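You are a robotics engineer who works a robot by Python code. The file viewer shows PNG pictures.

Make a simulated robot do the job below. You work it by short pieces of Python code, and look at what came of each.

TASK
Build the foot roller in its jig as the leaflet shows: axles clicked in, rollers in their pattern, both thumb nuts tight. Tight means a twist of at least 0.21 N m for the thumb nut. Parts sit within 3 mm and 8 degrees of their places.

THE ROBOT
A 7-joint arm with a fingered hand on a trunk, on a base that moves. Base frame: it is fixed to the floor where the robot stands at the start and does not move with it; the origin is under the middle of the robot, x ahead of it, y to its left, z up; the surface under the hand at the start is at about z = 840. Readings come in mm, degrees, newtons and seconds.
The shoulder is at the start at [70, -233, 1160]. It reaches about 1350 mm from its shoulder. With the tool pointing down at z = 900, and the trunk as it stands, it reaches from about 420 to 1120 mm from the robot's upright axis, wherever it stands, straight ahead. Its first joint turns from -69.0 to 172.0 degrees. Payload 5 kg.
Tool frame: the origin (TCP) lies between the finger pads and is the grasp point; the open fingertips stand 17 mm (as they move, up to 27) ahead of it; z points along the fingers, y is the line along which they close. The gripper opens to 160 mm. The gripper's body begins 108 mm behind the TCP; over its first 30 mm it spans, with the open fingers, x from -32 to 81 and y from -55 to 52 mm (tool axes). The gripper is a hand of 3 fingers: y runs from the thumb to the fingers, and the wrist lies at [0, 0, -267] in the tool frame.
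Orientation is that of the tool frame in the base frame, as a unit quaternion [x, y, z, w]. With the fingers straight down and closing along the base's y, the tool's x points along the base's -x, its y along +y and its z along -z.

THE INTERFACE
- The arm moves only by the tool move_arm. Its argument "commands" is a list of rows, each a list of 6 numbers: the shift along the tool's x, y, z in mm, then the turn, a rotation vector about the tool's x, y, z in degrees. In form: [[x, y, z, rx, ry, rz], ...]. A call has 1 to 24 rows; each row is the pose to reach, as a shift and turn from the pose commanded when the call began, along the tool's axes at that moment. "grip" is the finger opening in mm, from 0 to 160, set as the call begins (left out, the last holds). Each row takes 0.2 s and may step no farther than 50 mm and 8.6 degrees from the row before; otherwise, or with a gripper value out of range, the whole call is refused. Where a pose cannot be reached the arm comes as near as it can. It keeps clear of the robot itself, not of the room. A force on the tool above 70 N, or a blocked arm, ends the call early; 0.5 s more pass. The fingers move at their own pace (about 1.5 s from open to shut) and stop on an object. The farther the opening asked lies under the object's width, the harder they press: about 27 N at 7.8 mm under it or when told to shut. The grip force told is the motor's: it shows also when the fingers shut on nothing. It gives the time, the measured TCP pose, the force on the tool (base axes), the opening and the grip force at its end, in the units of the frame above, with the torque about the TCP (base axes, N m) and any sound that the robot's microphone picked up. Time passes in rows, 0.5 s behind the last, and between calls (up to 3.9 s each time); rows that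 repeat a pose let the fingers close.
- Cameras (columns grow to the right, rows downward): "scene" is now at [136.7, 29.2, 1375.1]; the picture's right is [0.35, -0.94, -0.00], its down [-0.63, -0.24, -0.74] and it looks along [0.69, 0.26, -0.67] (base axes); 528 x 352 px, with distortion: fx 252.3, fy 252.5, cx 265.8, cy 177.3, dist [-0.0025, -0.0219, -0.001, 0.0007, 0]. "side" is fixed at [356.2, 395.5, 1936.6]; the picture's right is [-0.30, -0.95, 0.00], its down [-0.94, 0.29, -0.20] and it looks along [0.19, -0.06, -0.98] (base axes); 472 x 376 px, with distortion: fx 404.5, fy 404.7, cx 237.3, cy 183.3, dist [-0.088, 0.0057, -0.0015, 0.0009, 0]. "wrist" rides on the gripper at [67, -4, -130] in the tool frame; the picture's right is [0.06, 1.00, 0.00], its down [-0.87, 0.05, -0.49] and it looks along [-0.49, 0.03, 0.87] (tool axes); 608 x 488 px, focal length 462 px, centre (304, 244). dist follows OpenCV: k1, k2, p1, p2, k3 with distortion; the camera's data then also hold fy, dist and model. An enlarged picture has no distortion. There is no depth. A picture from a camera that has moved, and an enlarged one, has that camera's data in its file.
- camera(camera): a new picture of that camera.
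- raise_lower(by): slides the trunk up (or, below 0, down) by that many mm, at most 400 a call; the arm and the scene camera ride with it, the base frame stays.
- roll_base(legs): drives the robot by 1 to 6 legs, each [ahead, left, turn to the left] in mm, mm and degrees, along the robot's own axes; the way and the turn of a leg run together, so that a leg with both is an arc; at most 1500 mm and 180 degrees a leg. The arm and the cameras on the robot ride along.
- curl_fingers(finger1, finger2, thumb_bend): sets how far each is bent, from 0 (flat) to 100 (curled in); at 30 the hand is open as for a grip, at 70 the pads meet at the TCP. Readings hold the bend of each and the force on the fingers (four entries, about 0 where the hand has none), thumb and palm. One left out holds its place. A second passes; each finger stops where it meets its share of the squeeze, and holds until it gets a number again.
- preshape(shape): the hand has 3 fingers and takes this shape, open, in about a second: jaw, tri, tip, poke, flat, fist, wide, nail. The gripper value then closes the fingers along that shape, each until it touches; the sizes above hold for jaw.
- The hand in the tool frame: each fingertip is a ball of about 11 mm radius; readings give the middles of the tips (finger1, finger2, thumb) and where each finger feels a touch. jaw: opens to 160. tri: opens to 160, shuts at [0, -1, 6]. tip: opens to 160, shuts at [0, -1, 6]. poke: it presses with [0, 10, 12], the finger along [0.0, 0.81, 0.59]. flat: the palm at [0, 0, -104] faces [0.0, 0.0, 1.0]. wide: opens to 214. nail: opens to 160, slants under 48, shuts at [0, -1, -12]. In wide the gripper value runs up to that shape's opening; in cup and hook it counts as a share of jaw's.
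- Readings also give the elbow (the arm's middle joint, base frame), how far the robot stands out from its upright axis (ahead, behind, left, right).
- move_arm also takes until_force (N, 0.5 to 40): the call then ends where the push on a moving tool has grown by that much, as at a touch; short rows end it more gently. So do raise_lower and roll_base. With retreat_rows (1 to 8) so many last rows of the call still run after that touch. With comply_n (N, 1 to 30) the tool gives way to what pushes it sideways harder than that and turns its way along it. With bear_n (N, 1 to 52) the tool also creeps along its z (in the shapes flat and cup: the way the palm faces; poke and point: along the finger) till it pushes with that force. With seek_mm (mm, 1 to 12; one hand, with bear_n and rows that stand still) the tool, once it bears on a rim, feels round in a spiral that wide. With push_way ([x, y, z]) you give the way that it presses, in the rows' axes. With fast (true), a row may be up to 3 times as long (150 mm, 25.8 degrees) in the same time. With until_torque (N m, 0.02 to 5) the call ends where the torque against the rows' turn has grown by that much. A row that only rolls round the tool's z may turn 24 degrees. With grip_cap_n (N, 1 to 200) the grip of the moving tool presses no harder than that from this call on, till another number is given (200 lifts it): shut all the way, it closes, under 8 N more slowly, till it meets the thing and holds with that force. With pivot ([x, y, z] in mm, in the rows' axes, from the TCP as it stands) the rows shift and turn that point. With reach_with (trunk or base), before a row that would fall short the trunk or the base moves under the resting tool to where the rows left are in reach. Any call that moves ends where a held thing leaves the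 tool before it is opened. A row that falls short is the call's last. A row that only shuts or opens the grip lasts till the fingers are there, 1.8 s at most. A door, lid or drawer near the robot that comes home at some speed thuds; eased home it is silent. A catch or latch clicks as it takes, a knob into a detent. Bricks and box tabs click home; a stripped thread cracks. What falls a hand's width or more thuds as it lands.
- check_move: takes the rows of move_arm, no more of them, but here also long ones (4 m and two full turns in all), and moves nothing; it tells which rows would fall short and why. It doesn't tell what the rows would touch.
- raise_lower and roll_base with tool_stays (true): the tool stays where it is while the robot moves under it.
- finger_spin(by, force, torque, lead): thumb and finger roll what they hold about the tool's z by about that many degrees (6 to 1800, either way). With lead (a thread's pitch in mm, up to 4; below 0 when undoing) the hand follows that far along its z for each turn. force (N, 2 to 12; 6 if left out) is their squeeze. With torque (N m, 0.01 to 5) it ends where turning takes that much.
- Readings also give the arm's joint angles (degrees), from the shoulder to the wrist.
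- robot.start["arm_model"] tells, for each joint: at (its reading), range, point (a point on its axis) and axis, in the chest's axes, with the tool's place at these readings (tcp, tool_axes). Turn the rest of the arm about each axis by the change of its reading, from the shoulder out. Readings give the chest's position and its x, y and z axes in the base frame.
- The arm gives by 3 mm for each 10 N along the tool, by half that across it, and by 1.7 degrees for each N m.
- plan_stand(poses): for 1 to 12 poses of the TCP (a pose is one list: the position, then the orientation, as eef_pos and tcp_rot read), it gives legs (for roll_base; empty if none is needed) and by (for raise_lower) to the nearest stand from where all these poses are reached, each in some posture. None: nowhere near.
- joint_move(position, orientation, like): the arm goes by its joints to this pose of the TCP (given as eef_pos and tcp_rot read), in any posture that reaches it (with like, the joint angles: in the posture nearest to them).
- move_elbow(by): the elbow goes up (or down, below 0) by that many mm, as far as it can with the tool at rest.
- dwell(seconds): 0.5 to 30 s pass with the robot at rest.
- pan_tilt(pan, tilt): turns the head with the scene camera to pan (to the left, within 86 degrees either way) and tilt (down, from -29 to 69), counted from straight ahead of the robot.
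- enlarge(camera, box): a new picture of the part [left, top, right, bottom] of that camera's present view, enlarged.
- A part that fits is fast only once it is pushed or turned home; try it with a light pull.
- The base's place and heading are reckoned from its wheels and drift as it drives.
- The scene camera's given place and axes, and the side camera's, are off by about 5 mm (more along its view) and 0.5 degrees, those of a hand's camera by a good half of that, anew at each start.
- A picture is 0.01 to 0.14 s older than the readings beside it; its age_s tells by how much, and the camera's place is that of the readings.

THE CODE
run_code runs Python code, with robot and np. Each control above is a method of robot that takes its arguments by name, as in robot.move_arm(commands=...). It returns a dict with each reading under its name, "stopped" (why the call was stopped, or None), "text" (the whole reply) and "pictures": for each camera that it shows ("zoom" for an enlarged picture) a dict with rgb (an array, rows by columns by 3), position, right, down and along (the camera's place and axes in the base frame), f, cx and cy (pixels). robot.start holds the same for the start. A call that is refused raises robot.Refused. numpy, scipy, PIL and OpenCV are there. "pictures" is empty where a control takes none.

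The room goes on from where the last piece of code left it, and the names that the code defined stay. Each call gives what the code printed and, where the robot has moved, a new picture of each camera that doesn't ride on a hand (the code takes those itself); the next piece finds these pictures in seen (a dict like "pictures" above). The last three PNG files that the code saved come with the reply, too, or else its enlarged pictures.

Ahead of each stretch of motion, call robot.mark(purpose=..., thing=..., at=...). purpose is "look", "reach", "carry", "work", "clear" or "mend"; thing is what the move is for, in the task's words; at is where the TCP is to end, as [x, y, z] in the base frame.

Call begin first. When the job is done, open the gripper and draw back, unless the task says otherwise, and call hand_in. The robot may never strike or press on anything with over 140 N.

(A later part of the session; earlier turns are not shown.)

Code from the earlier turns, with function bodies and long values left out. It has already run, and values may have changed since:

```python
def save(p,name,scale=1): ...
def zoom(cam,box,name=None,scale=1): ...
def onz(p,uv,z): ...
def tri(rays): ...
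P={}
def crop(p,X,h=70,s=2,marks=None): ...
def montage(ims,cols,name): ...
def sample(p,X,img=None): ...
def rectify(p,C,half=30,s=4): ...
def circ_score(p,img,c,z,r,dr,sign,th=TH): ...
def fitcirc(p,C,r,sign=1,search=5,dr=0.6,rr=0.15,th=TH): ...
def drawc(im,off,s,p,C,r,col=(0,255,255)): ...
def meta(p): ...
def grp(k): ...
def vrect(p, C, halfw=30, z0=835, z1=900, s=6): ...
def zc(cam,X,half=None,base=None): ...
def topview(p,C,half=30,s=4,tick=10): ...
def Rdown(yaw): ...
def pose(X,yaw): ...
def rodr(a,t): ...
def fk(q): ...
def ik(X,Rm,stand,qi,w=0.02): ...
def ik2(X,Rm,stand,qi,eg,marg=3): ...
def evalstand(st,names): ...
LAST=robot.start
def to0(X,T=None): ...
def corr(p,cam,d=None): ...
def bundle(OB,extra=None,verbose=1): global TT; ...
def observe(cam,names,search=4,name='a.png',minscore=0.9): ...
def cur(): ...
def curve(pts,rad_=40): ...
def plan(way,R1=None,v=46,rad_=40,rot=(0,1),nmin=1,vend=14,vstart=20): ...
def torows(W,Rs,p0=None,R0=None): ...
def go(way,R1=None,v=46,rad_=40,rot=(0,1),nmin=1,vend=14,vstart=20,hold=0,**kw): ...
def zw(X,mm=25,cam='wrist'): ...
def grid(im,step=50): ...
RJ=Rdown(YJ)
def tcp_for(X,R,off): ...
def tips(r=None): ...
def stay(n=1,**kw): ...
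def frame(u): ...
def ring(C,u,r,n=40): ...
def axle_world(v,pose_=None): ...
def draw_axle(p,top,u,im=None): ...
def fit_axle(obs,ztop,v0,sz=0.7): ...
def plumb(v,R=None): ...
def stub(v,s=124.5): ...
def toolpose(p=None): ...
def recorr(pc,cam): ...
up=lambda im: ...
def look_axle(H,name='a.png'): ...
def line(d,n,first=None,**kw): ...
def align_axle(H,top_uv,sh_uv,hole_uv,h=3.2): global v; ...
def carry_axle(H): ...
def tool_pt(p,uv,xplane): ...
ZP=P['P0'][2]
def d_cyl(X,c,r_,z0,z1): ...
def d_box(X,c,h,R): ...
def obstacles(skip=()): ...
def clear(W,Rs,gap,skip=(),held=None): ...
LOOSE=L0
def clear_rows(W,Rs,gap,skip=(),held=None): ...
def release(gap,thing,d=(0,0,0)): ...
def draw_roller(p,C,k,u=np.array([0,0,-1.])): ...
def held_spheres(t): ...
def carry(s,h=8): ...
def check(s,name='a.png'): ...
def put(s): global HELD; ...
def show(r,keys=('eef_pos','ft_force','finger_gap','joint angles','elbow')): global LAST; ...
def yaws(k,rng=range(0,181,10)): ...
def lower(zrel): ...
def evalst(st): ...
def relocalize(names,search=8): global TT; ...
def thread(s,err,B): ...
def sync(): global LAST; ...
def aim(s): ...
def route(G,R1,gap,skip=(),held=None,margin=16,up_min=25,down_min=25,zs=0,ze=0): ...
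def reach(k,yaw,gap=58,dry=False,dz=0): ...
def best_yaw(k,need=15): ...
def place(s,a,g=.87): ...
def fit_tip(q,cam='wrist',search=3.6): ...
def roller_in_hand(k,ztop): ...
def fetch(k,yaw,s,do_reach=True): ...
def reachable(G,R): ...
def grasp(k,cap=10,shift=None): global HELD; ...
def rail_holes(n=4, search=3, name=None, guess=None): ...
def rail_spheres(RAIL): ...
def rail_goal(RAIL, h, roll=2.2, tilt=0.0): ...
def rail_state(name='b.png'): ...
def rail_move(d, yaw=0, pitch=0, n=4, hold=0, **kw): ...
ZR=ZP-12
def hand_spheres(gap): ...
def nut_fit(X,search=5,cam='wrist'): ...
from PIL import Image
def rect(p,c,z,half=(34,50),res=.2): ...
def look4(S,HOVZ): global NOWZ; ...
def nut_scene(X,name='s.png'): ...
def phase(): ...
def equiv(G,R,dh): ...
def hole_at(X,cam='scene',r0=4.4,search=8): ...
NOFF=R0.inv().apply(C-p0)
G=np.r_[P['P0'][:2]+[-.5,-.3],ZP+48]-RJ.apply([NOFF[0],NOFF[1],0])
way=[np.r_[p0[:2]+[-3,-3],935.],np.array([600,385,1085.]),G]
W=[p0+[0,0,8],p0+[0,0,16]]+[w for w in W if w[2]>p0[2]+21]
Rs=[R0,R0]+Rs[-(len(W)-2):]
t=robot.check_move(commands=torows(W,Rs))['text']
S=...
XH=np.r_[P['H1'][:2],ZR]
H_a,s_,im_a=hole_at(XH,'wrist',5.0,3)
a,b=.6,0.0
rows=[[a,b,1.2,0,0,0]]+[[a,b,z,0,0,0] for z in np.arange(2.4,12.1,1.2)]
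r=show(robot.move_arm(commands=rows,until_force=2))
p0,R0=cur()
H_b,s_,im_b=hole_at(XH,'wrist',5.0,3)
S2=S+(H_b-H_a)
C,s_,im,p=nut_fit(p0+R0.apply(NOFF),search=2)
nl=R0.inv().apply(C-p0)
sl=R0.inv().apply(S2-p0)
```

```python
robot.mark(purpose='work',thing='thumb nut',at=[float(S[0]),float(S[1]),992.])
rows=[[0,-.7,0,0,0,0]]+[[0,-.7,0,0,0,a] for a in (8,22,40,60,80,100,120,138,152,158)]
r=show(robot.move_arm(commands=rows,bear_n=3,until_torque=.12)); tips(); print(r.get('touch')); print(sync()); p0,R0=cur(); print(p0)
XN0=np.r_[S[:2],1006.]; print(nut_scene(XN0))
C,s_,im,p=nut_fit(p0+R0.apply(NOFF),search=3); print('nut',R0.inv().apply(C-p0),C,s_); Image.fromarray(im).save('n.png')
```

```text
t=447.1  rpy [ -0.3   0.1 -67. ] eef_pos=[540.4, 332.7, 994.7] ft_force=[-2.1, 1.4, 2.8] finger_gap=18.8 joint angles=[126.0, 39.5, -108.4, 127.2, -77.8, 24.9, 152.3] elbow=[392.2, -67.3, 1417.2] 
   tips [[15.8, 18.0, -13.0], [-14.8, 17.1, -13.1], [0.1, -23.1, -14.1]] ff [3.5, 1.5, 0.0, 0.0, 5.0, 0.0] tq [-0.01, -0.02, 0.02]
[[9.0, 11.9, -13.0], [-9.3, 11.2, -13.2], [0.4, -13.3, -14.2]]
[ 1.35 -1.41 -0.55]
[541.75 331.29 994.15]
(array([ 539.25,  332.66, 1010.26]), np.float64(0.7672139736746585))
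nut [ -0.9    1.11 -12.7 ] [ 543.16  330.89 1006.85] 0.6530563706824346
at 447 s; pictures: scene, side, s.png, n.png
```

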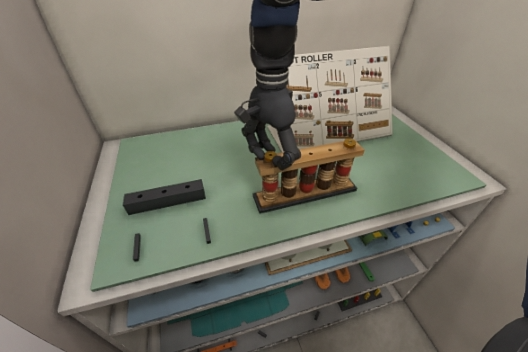

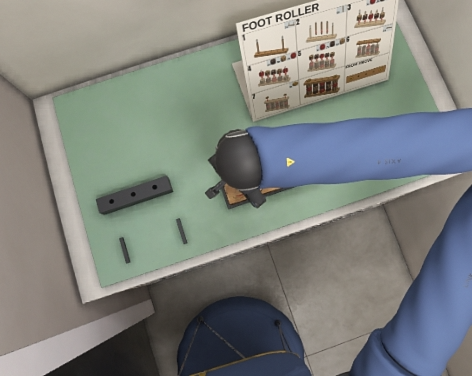

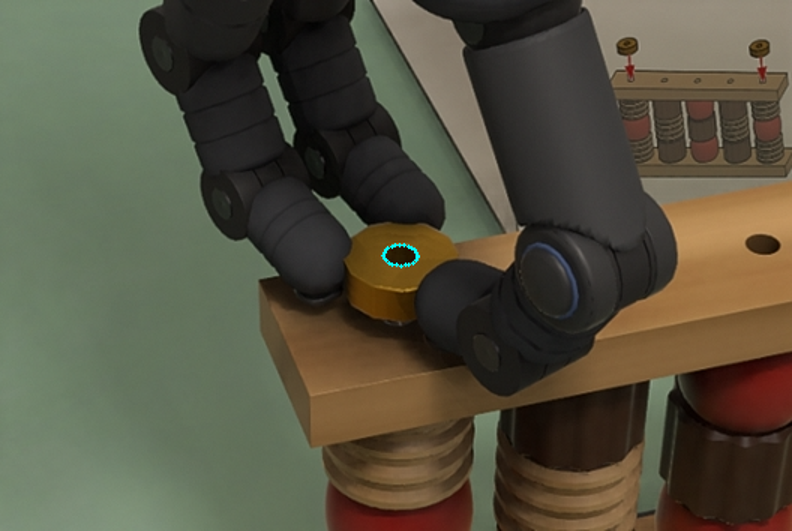

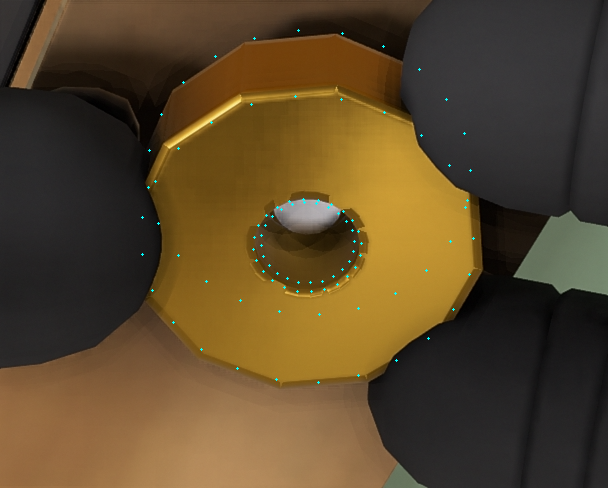

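```python
r=show(robot.finger_spin(by=1080,force=6,torque=.15,lead=1.15)); tips(); print(r['text'][-200:])
print(nut_scene(XN0))
print(sync()); p0,R0=cur(); print(p0); C,s_,im,p=nut_fit(p0+R0.apply(NOFF),search=3); print('nut',R0.inv().apply(C-p0),C,s_); Image.fromarray(im).save('n.png')
```

```text
t=514.9  rpy [ -0.2   0.5 -67.2] eef_pos=[538.8, 334.1, 990.3] ft_force=[-0.9, -0.5, 0.6] finger_gap=25.4 joint angles=[119.9, 40.8, -100.8, 127.3, -83.5, 23.6, 152.4] elbow=[410.7, -75.7, 1377.5] {'mean force': [0.21, -0.06, 0.23], 'fingers rolled': 1080.0, 'strokes': 7}
   tips [[14.4, 21.9, -12.1], [-15.1, 22.5, -12.2], [0.0, -26.1, -13.3]] ff [0.2, 0.3, 0.0, 0.0, 0.0, 0.0] tq [0.0, -0.02, -0.03]
80.0, 663.0]
chest position: [-44.3, 495.9, 1157.8]
chest axes: [[1.0, -0.0078, -0.0039], [0.0078, 1.0, 0.0038], [0.0039, -0.0038, 1.0]]
head pan, tilt: [-15.0, 41.9]
fingers rolled: 1080.0
strokes: 7
(array([ 539.12,  332.24, 1005.35]), np.float64(0.7537661514955835))
[-0.57 -2.93 -0.25]
[538.23 331.17 990.05]
nut [ -2.18   1.97 -12.72] [ 541.    329.86 1002.74] 0.6944313899477481
at 515 s; pictures: scene, side, s.png, n.png
```

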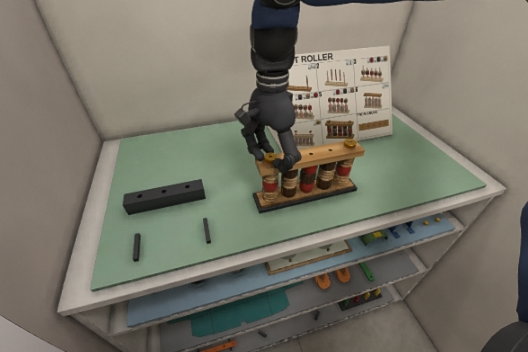

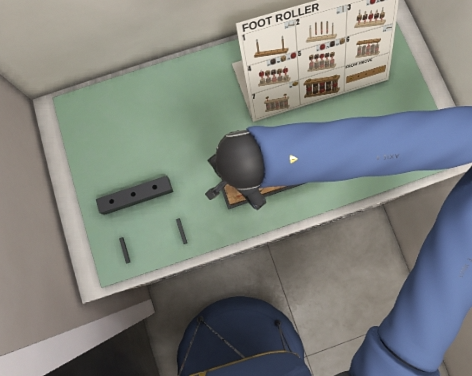

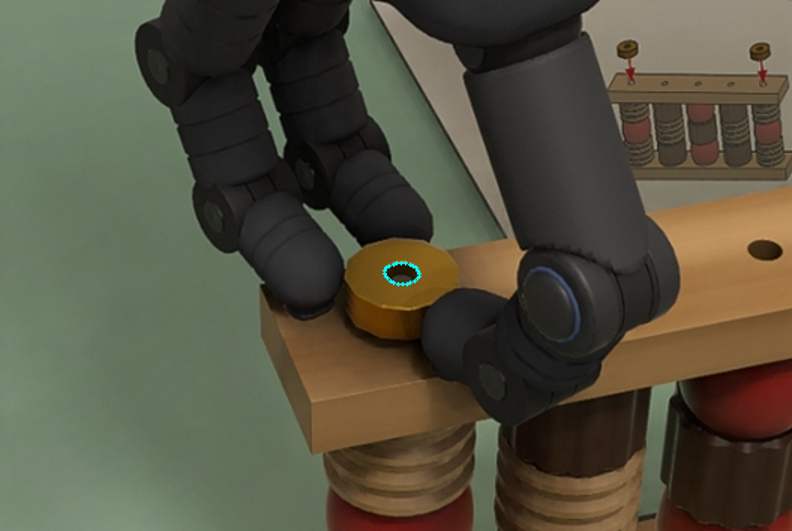

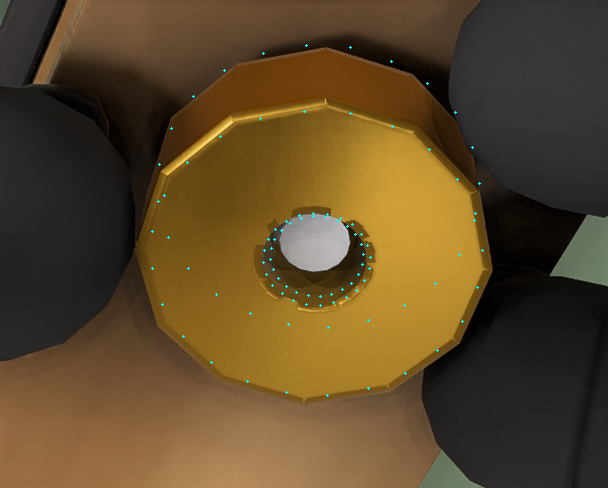

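```python
r=show(robot.move_arm(commands=[[-.5,1.2,-.9,0,0,0]]))
r=show(robot.finger_spin(by=720,force=6,torque=.12,lead=0.2)); tips(); print(r['text'][-260:])
print(nut_scene(XN0))
print(sync()); p0,R0=cur(); print(p0); C,s_,im,p=nut_fit(p0+R0.apply(NOFF),search=3); print('nut',R0.inv().apply(C-p0),C,s_); Image.fromarray(im).save('n.png')
```

```text
t=515.5  rpy [ -0.4   0.4 -67.2] eef_pos=[538.9, 333.3, 991.7] ft_force=[-1.3, -0.4, -0.4] finger_gap=26.3 joint angles=[121.0, 40.6, -102.4, 127.1, -82.4, 23.8, 152.3] elbow=[411.1, -73.4, 1383.6] 
t=559.7 STOP the twist at the wrist rose to the torque asked for rpy [  0.3  -0.5 118.6] eef_pos=[541.1, 333.2, 990.5] ft_force=[-0.3, 0.2, 1.1] finger_gap=27.0 joint angles=[118.6, 40.9, -99.3, 126.9, -84.8, 23.3, -33.8] elbow=[410.5, -73.1, 1368.3] {'mean force': [-0.01, -0.38, 0.05], 'fingers rolled': 408.0, 'strokes': 5}
   tips [[15.2, 24.0, -12.1], [-14.2, 23.9, -11.0], [0.0, -26.1, -13.3]] ff [0.0, 0.0, 0.0, 0.1, 0.1, 0.0] tq [0.02, -0.03, -0.01]
280.0, 663.0]
chest position: [-43.5, 495.7, 1157.4]
chest axes: [[1.0, -0.0078, -0.004], [0.0078, 1.0, 0.0038], [0.0039, -0.0038, 1.0]]
head pan, tilt: [-15.0, 41.9]
fingers rolled: 408.0
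strokes: 5
stopped: the twist at the wrist rose to the torque asked for
(array([ 539.25,  332.66, 1003.89]), np.float64(0.6858628543100757))
[-1.74  0.38 -0.89]
[539.36 333.58 989.61]
nut [ -1.37   0.56 -12.7 ] [ 538.33  334.46 1002.32] 0.6498609451872052
at 560 s; pictures: scene, side, s.png, n.png
```

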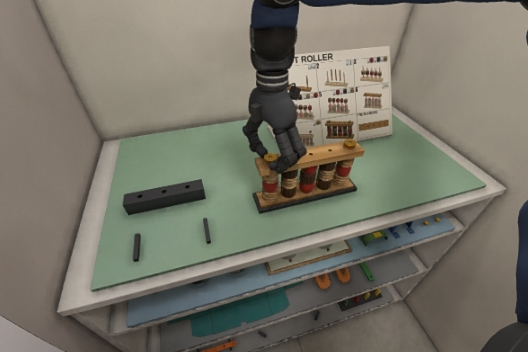

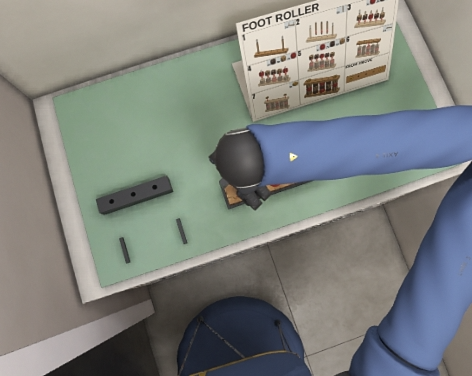

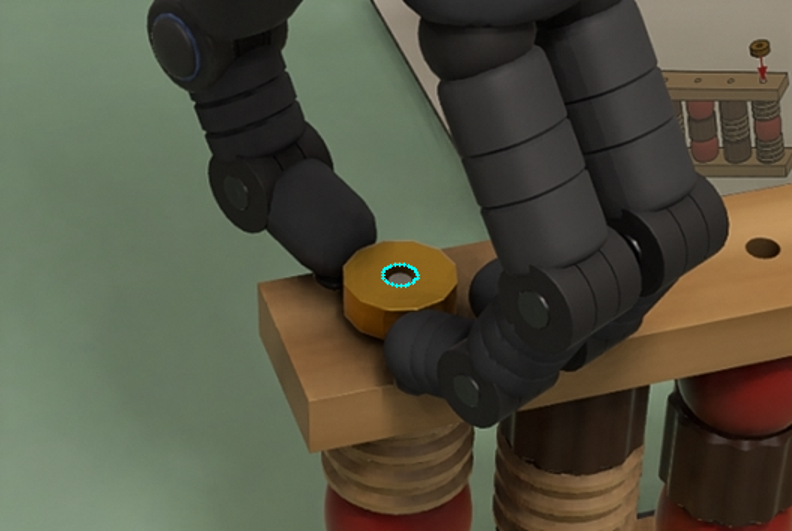

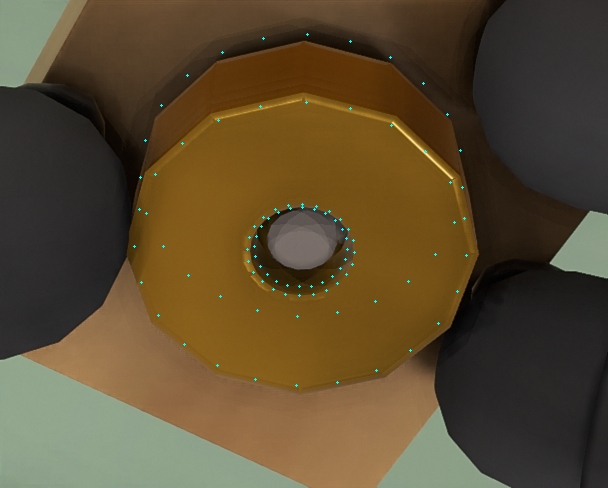

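```python
r=show(robot.move_arm(commands=[[0,0,-.2,0,0,0]]*5,grip=0,grip_cap_n=16)); tips(); print(r['grasp_force'],r.get('touch'))
sync(); b,pA=phase(); print(b)
r=show(robot.move_arm(commands=[[0,0,0,0,0,3*i] for i in range(1,25)],until_torque=.27)); tips(); print(r['grasp_force'],r.get('touch'))
sync(); b,pB=phase(); print(b)
Image.fromarray(np.hstack([pA['rgb'],pB['rgb']]).astype(np.uint8)).save('n.png')
print(nut_scene(XN0))
```

```text
t=561.4  rpy [  0.3  -0.6 118.8] eef_pos=[540.7, 333.0, 990.7] ft_force=[1.2, 0.8, -0.2] finger_gap=16.6 joint angles=[119.3, 40.8, -100.1, 126.9, -84.2, 23.6, -33.9] elbow=[412.1, -74.8, 1373.7] {'mean force': [0.66, 1.16, 0.15]}
   tips [[15.4, 16.3, -12.4], [-14.6, 18.8, -12.5], [-0.2, -23.1, -13.2]] ff [5.6, 7.2, 0.0, 0.0, 13.6, 0.1] tq [-0.04, 0.0, 0.09]
16.0 [[6.9, 11.3, -12.1], [-11.3, 11.7, -12.1], [1.7, -14.5, -13.0]]
(np.float64(0.5367727381816265), np.float64(23.0), 14.9)
t=570.2 STOP stopped in row 22: the torque grew by the amount asked; the commanded pose is now the measured one rpy [ 0.8  0.1 55.3] eef_pos=[541.7, 332.2, 990.7] ft_force=[-0.9, -2.6, 0.1] finger_gap=14.7 joint angles=[131.7, 38.0, -116.7, 127.5, -70.5, 26.3, 30.6] elbow=[375.4, -56.9, 1454.9] {'stopped in row 22': 'the torque grew by the amount asked; the commanded pose is now the measured one'}
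   tips [[15.1, 13.6, -11.9], [-14.6, 18.8, -12.5], [-0.1, -22.3, -13.2]] ff [12.6, 10.5, 0.0, 0.1, 15.4, 0.0] tq [0.02, -0.03, 0.29]
15.9 [[9.7, 9.0, -12.0], [-10.1, 11.4, -11.9], [1.3, -13.7, -12.3]]
(np.float64(0.5566089519052376), np.float64(18.5), 15.2)
(array([539.9 , 334.85, 999.39]), np.float64(0.24832247544453123))
at 570 s; pictures: scene, side, n.png, s.png
```

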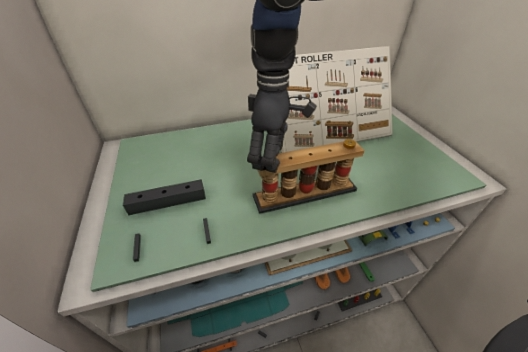

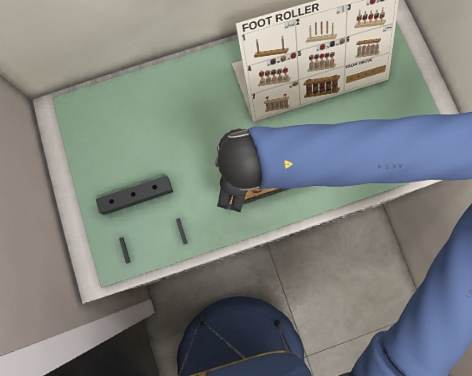

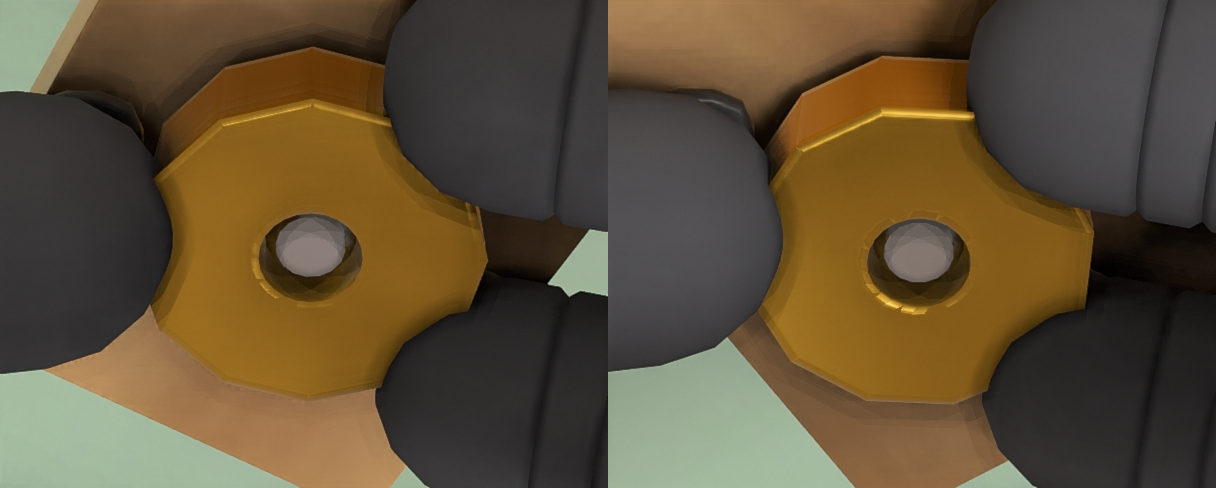

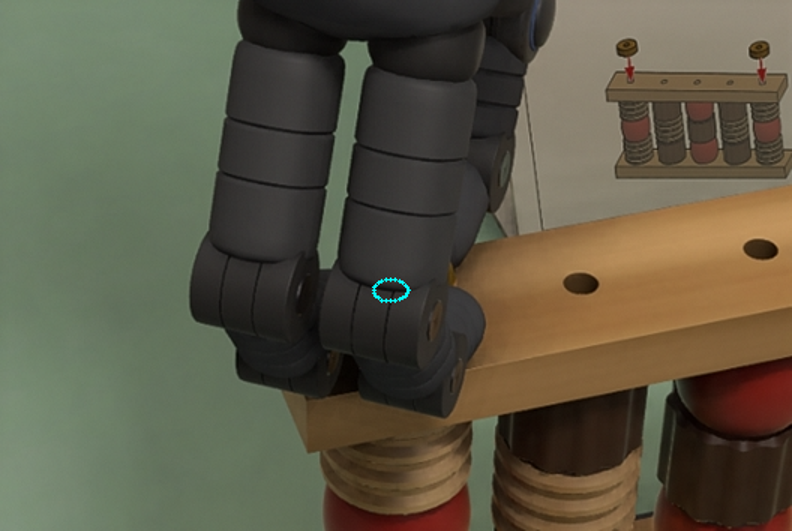

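```python
r=show(robot.dwell(seconds=0.5)); tips(); print(r.get('touch'))
if r['wrist_torque'][2]>=0.25:
    sync(); p0,R0=cur()
    robot.mark(purpose='clear',thing='thumb nut',at=[500.,450.,1130.])
    r=stay(1,grip=40,grip_cap_n=200); tips()
    r=show(robot.move_arm(commands=[list(np.r_[R0.inv().apply(d),0,0,0]) for d in ([0,0,10],[0,0,32],[-3,8,62])])); sync()
    r=go([np.array([500,450,1130.])],R0,v=40,vstart=25,vend=12,grip=100)
    save(zw(np.r_[P['H2'][:2],930],150,'scene'),'s.png',2); save(zw(np.r_[P['H2'][:2],950],150,'side'),'d.png',2)
```

```text
t=570.7  rpy [ 0.8  0.1 55.3] eef_pos=[541.7, 332.2, 990.6] ft_force=[-1.7, -2.0, -0.6] finger_gap=14.8 joint angles=[131.7, 38.0, -116.7, 127.5, -70.5, 26.3, 30.6] elbow=[374.1, -55.8, 1454.1] {'mean force': [-1.32, -1.57, -0.1]}
   tips [[15.1, 13.6, -11.9], [-14.6, 18.8, -12.5], [-0.1, -22.3, -13.2]] ff [12.3, 10.6, 0.0, 0.1, 15.3, 0.0] tq [0.01, -0.04, 0.28]
[[9.1, 10.4, -12.3], [-9.7, 11.1, -12.5], [1.3, -14.5, -12.8]]
t=572.0  rpy [ 1.  -0.  54.9] eef_pos=[541.9, 332.5, 990.6] ft_force=[-0.1, 0.5, 0.1] finger_gap=40.3 joint angles=[131.7, 38.0, -116.7, 127.5, -70.6, 26.3, 31.0] elbow=[374.3, -55.8, 1453.5] {'mean force': [-0.62, -0.94, 0.16]}
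   tips [[14.9, 31.3, -12.0], [-16.1, 30.3, -11.6], [-0.3, -31.6, -12.6]] ff [0.0, 0.0, 0.0, 0.0, 0.1, 0.0] tq [0.02, -0.03, 0.03]
t=573.7  rpy [ 0.9  0.  54.8] eef_pos=[538.5, 341.7, 1051.4] ft_force=[0.2, -0.4, 0.6] finger_gap=40.3 joint angles=[138.4, 36.2, -117.4, 125.7, -70.1, 33.3, 30.6] elbow=[345.4, -41.2, 1499.7] 
t=575.7  rpy [ 0.8  0.1 55.4] eef_pos=[501.4, 448.8, 1130.5] ft_force=[0.5, 0.0, -0.7] finger_gap=99.0 joint angles=[142.0, 27.2, -109.2, 122.9, -68.9, 42.0, 40.0] elbow=[343.7, 38.0, 1555.4]
at 576 s; pictures: scene, side, s.png, d.png
```

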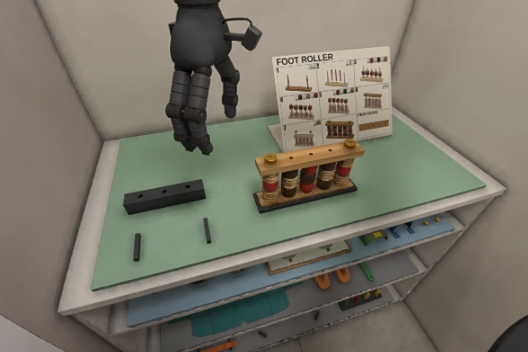

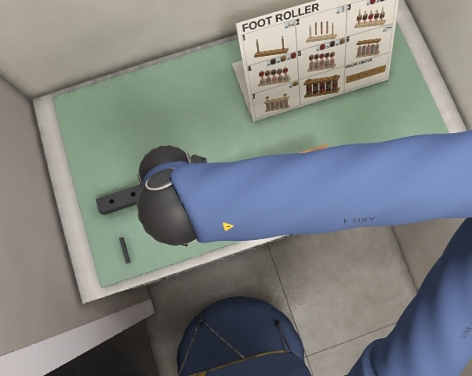

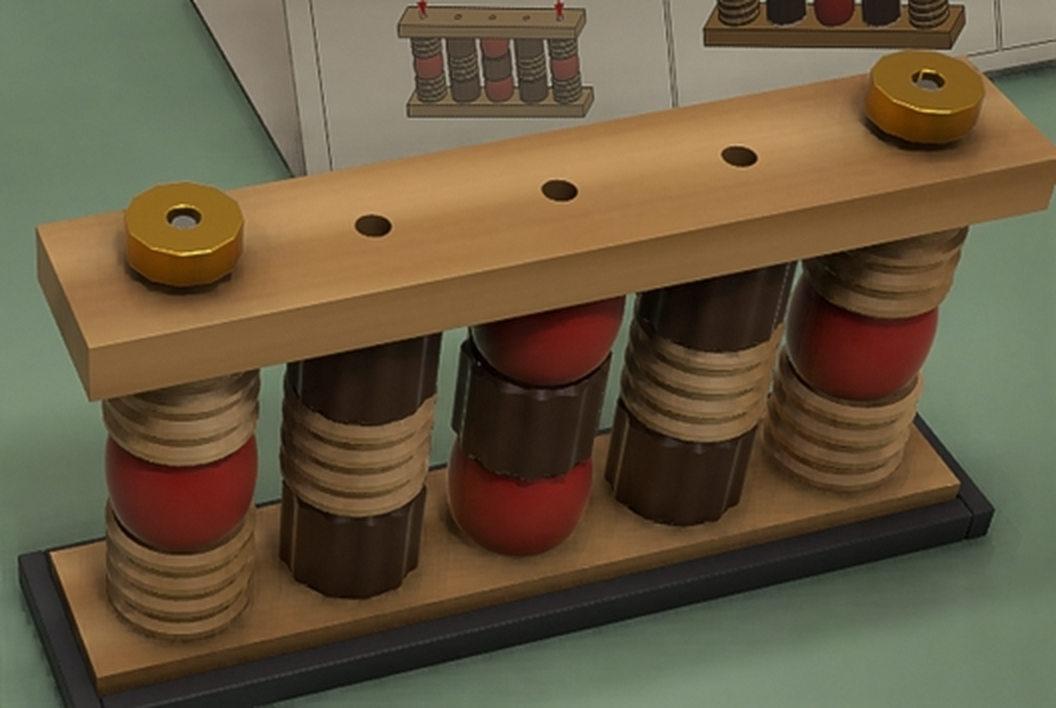

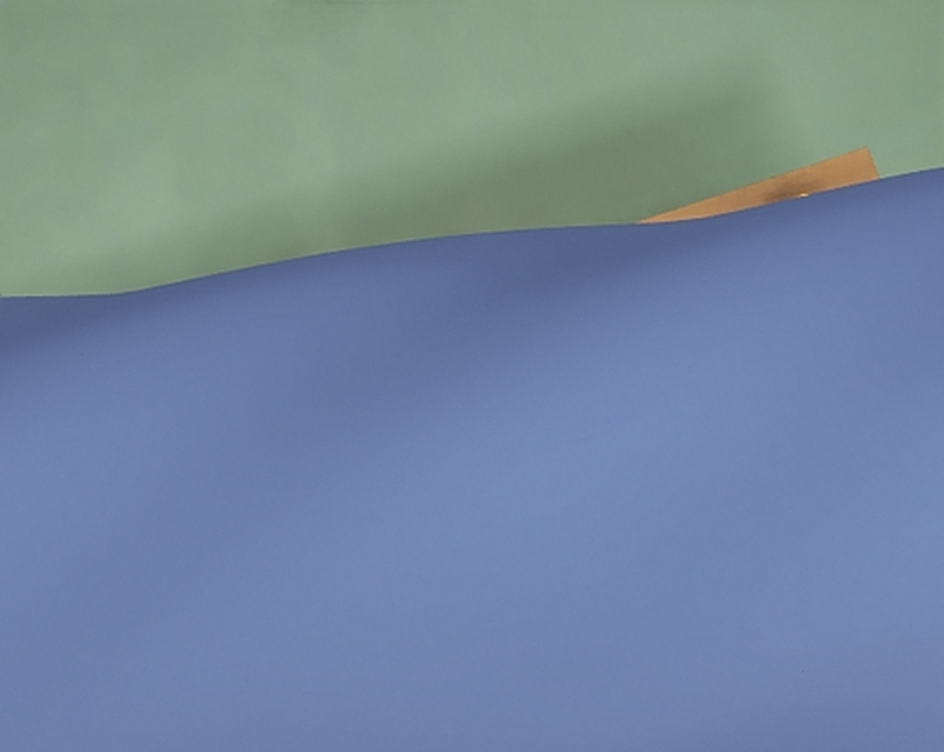

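```python
Hs=np.array([hole_at(np.r_[P[q][:2],ZR],'scene',4.8,5)[0] for q in ('H1','H2','H3')]); print(Hs)
u=(Hs[2]-Hs[0])/2
ims=[]
for X in (Hs[0]-u,Hs[2]+u):
    print(X, nut_scene(np.r_[X[:2],1003.],'a.png'))
    ims.append(zw(np.r_[X[:2],996],10,'scene')['rgb'].astype(np.uint8))
Image.fromarray(np.hstack(ims)).resize((ims[0].shape[1]*3,int(ims[0].shape[0]*1.5))).save('a.png')
save(zoom('scene',[268,40,400,150]),'l.png',2.2)
save(zoom('scene',[235,125,385,225]),'s.png',2)
```

```text
[[540.02 282.03 990.41]
 [541.05 229.99 990.41]
 [542.15 177.94 990.41]]
[538.95 334.07 990.41] (array([ 538.67,  333.17, 1004.42]), np.float64(0.6686865430750563))
[543.22 125.9  990.41] (array([ 542.89,  125.47, 1004.58]), np.float64(0.6115947956717169))
at 576 s; pictures: a.png, l.png, s.png
```

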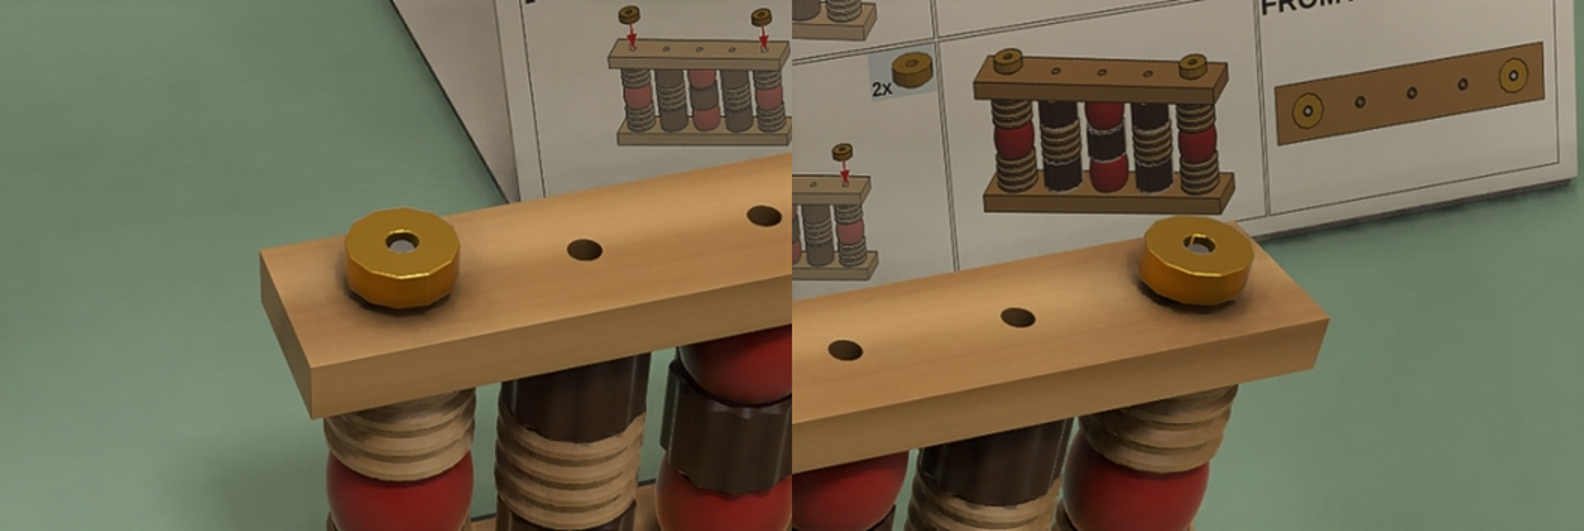

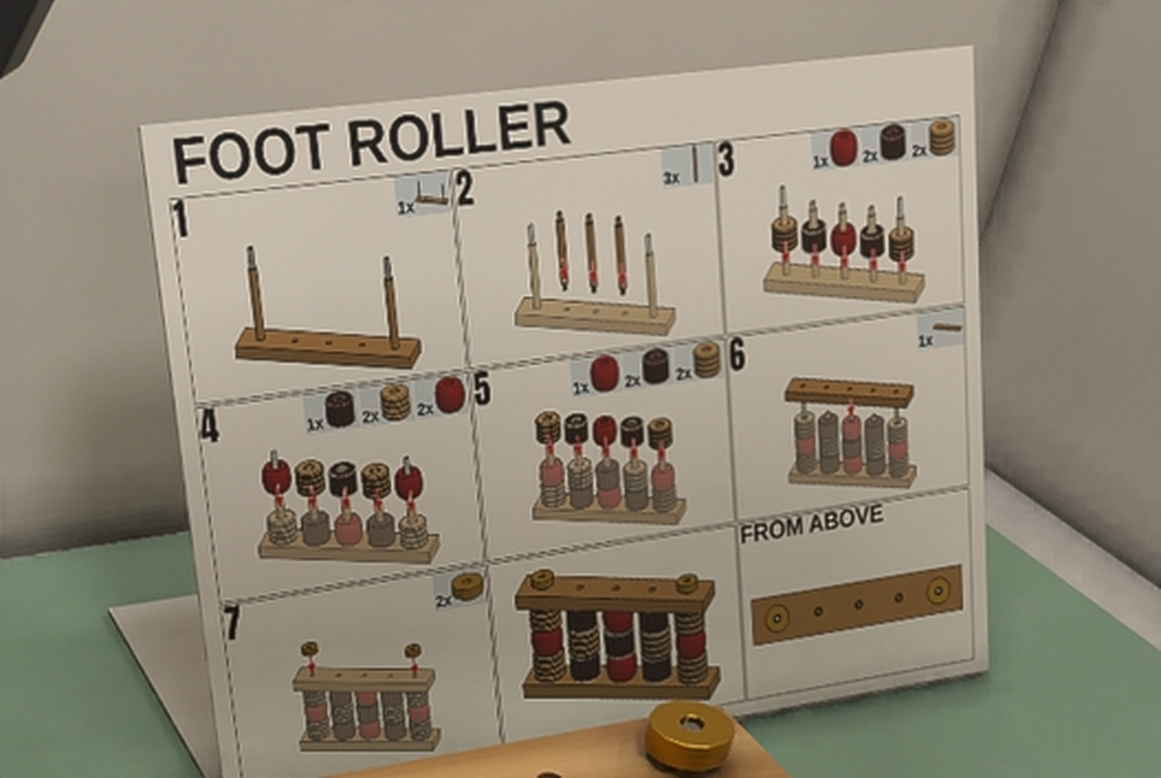

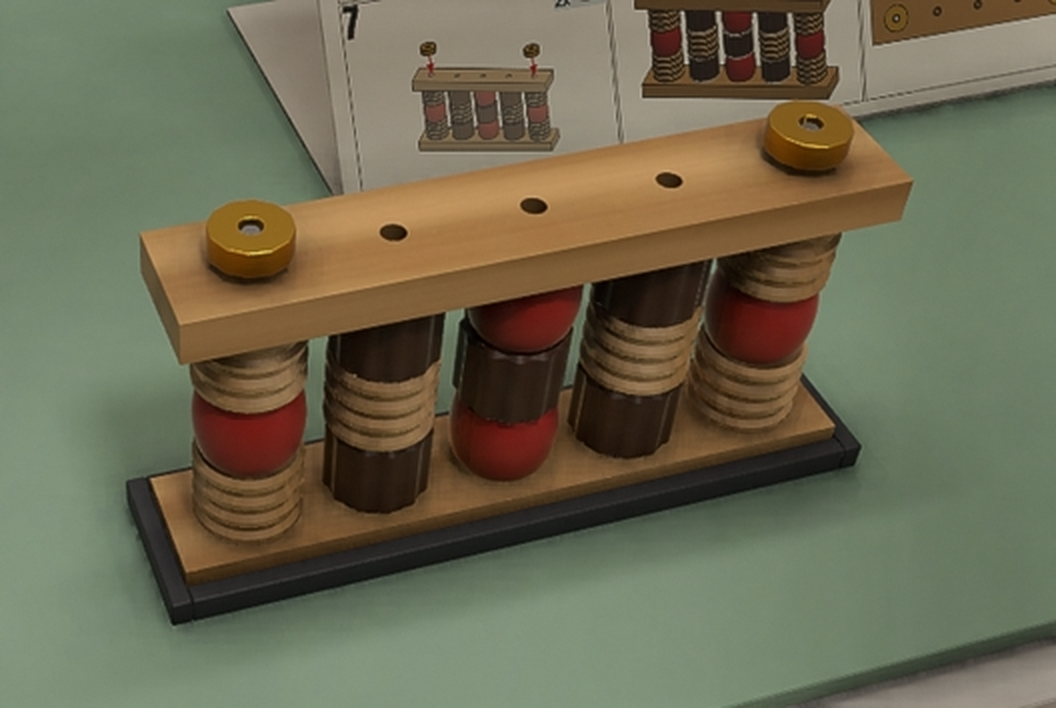

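Request:
hand_in()

```text
Handed in.
```

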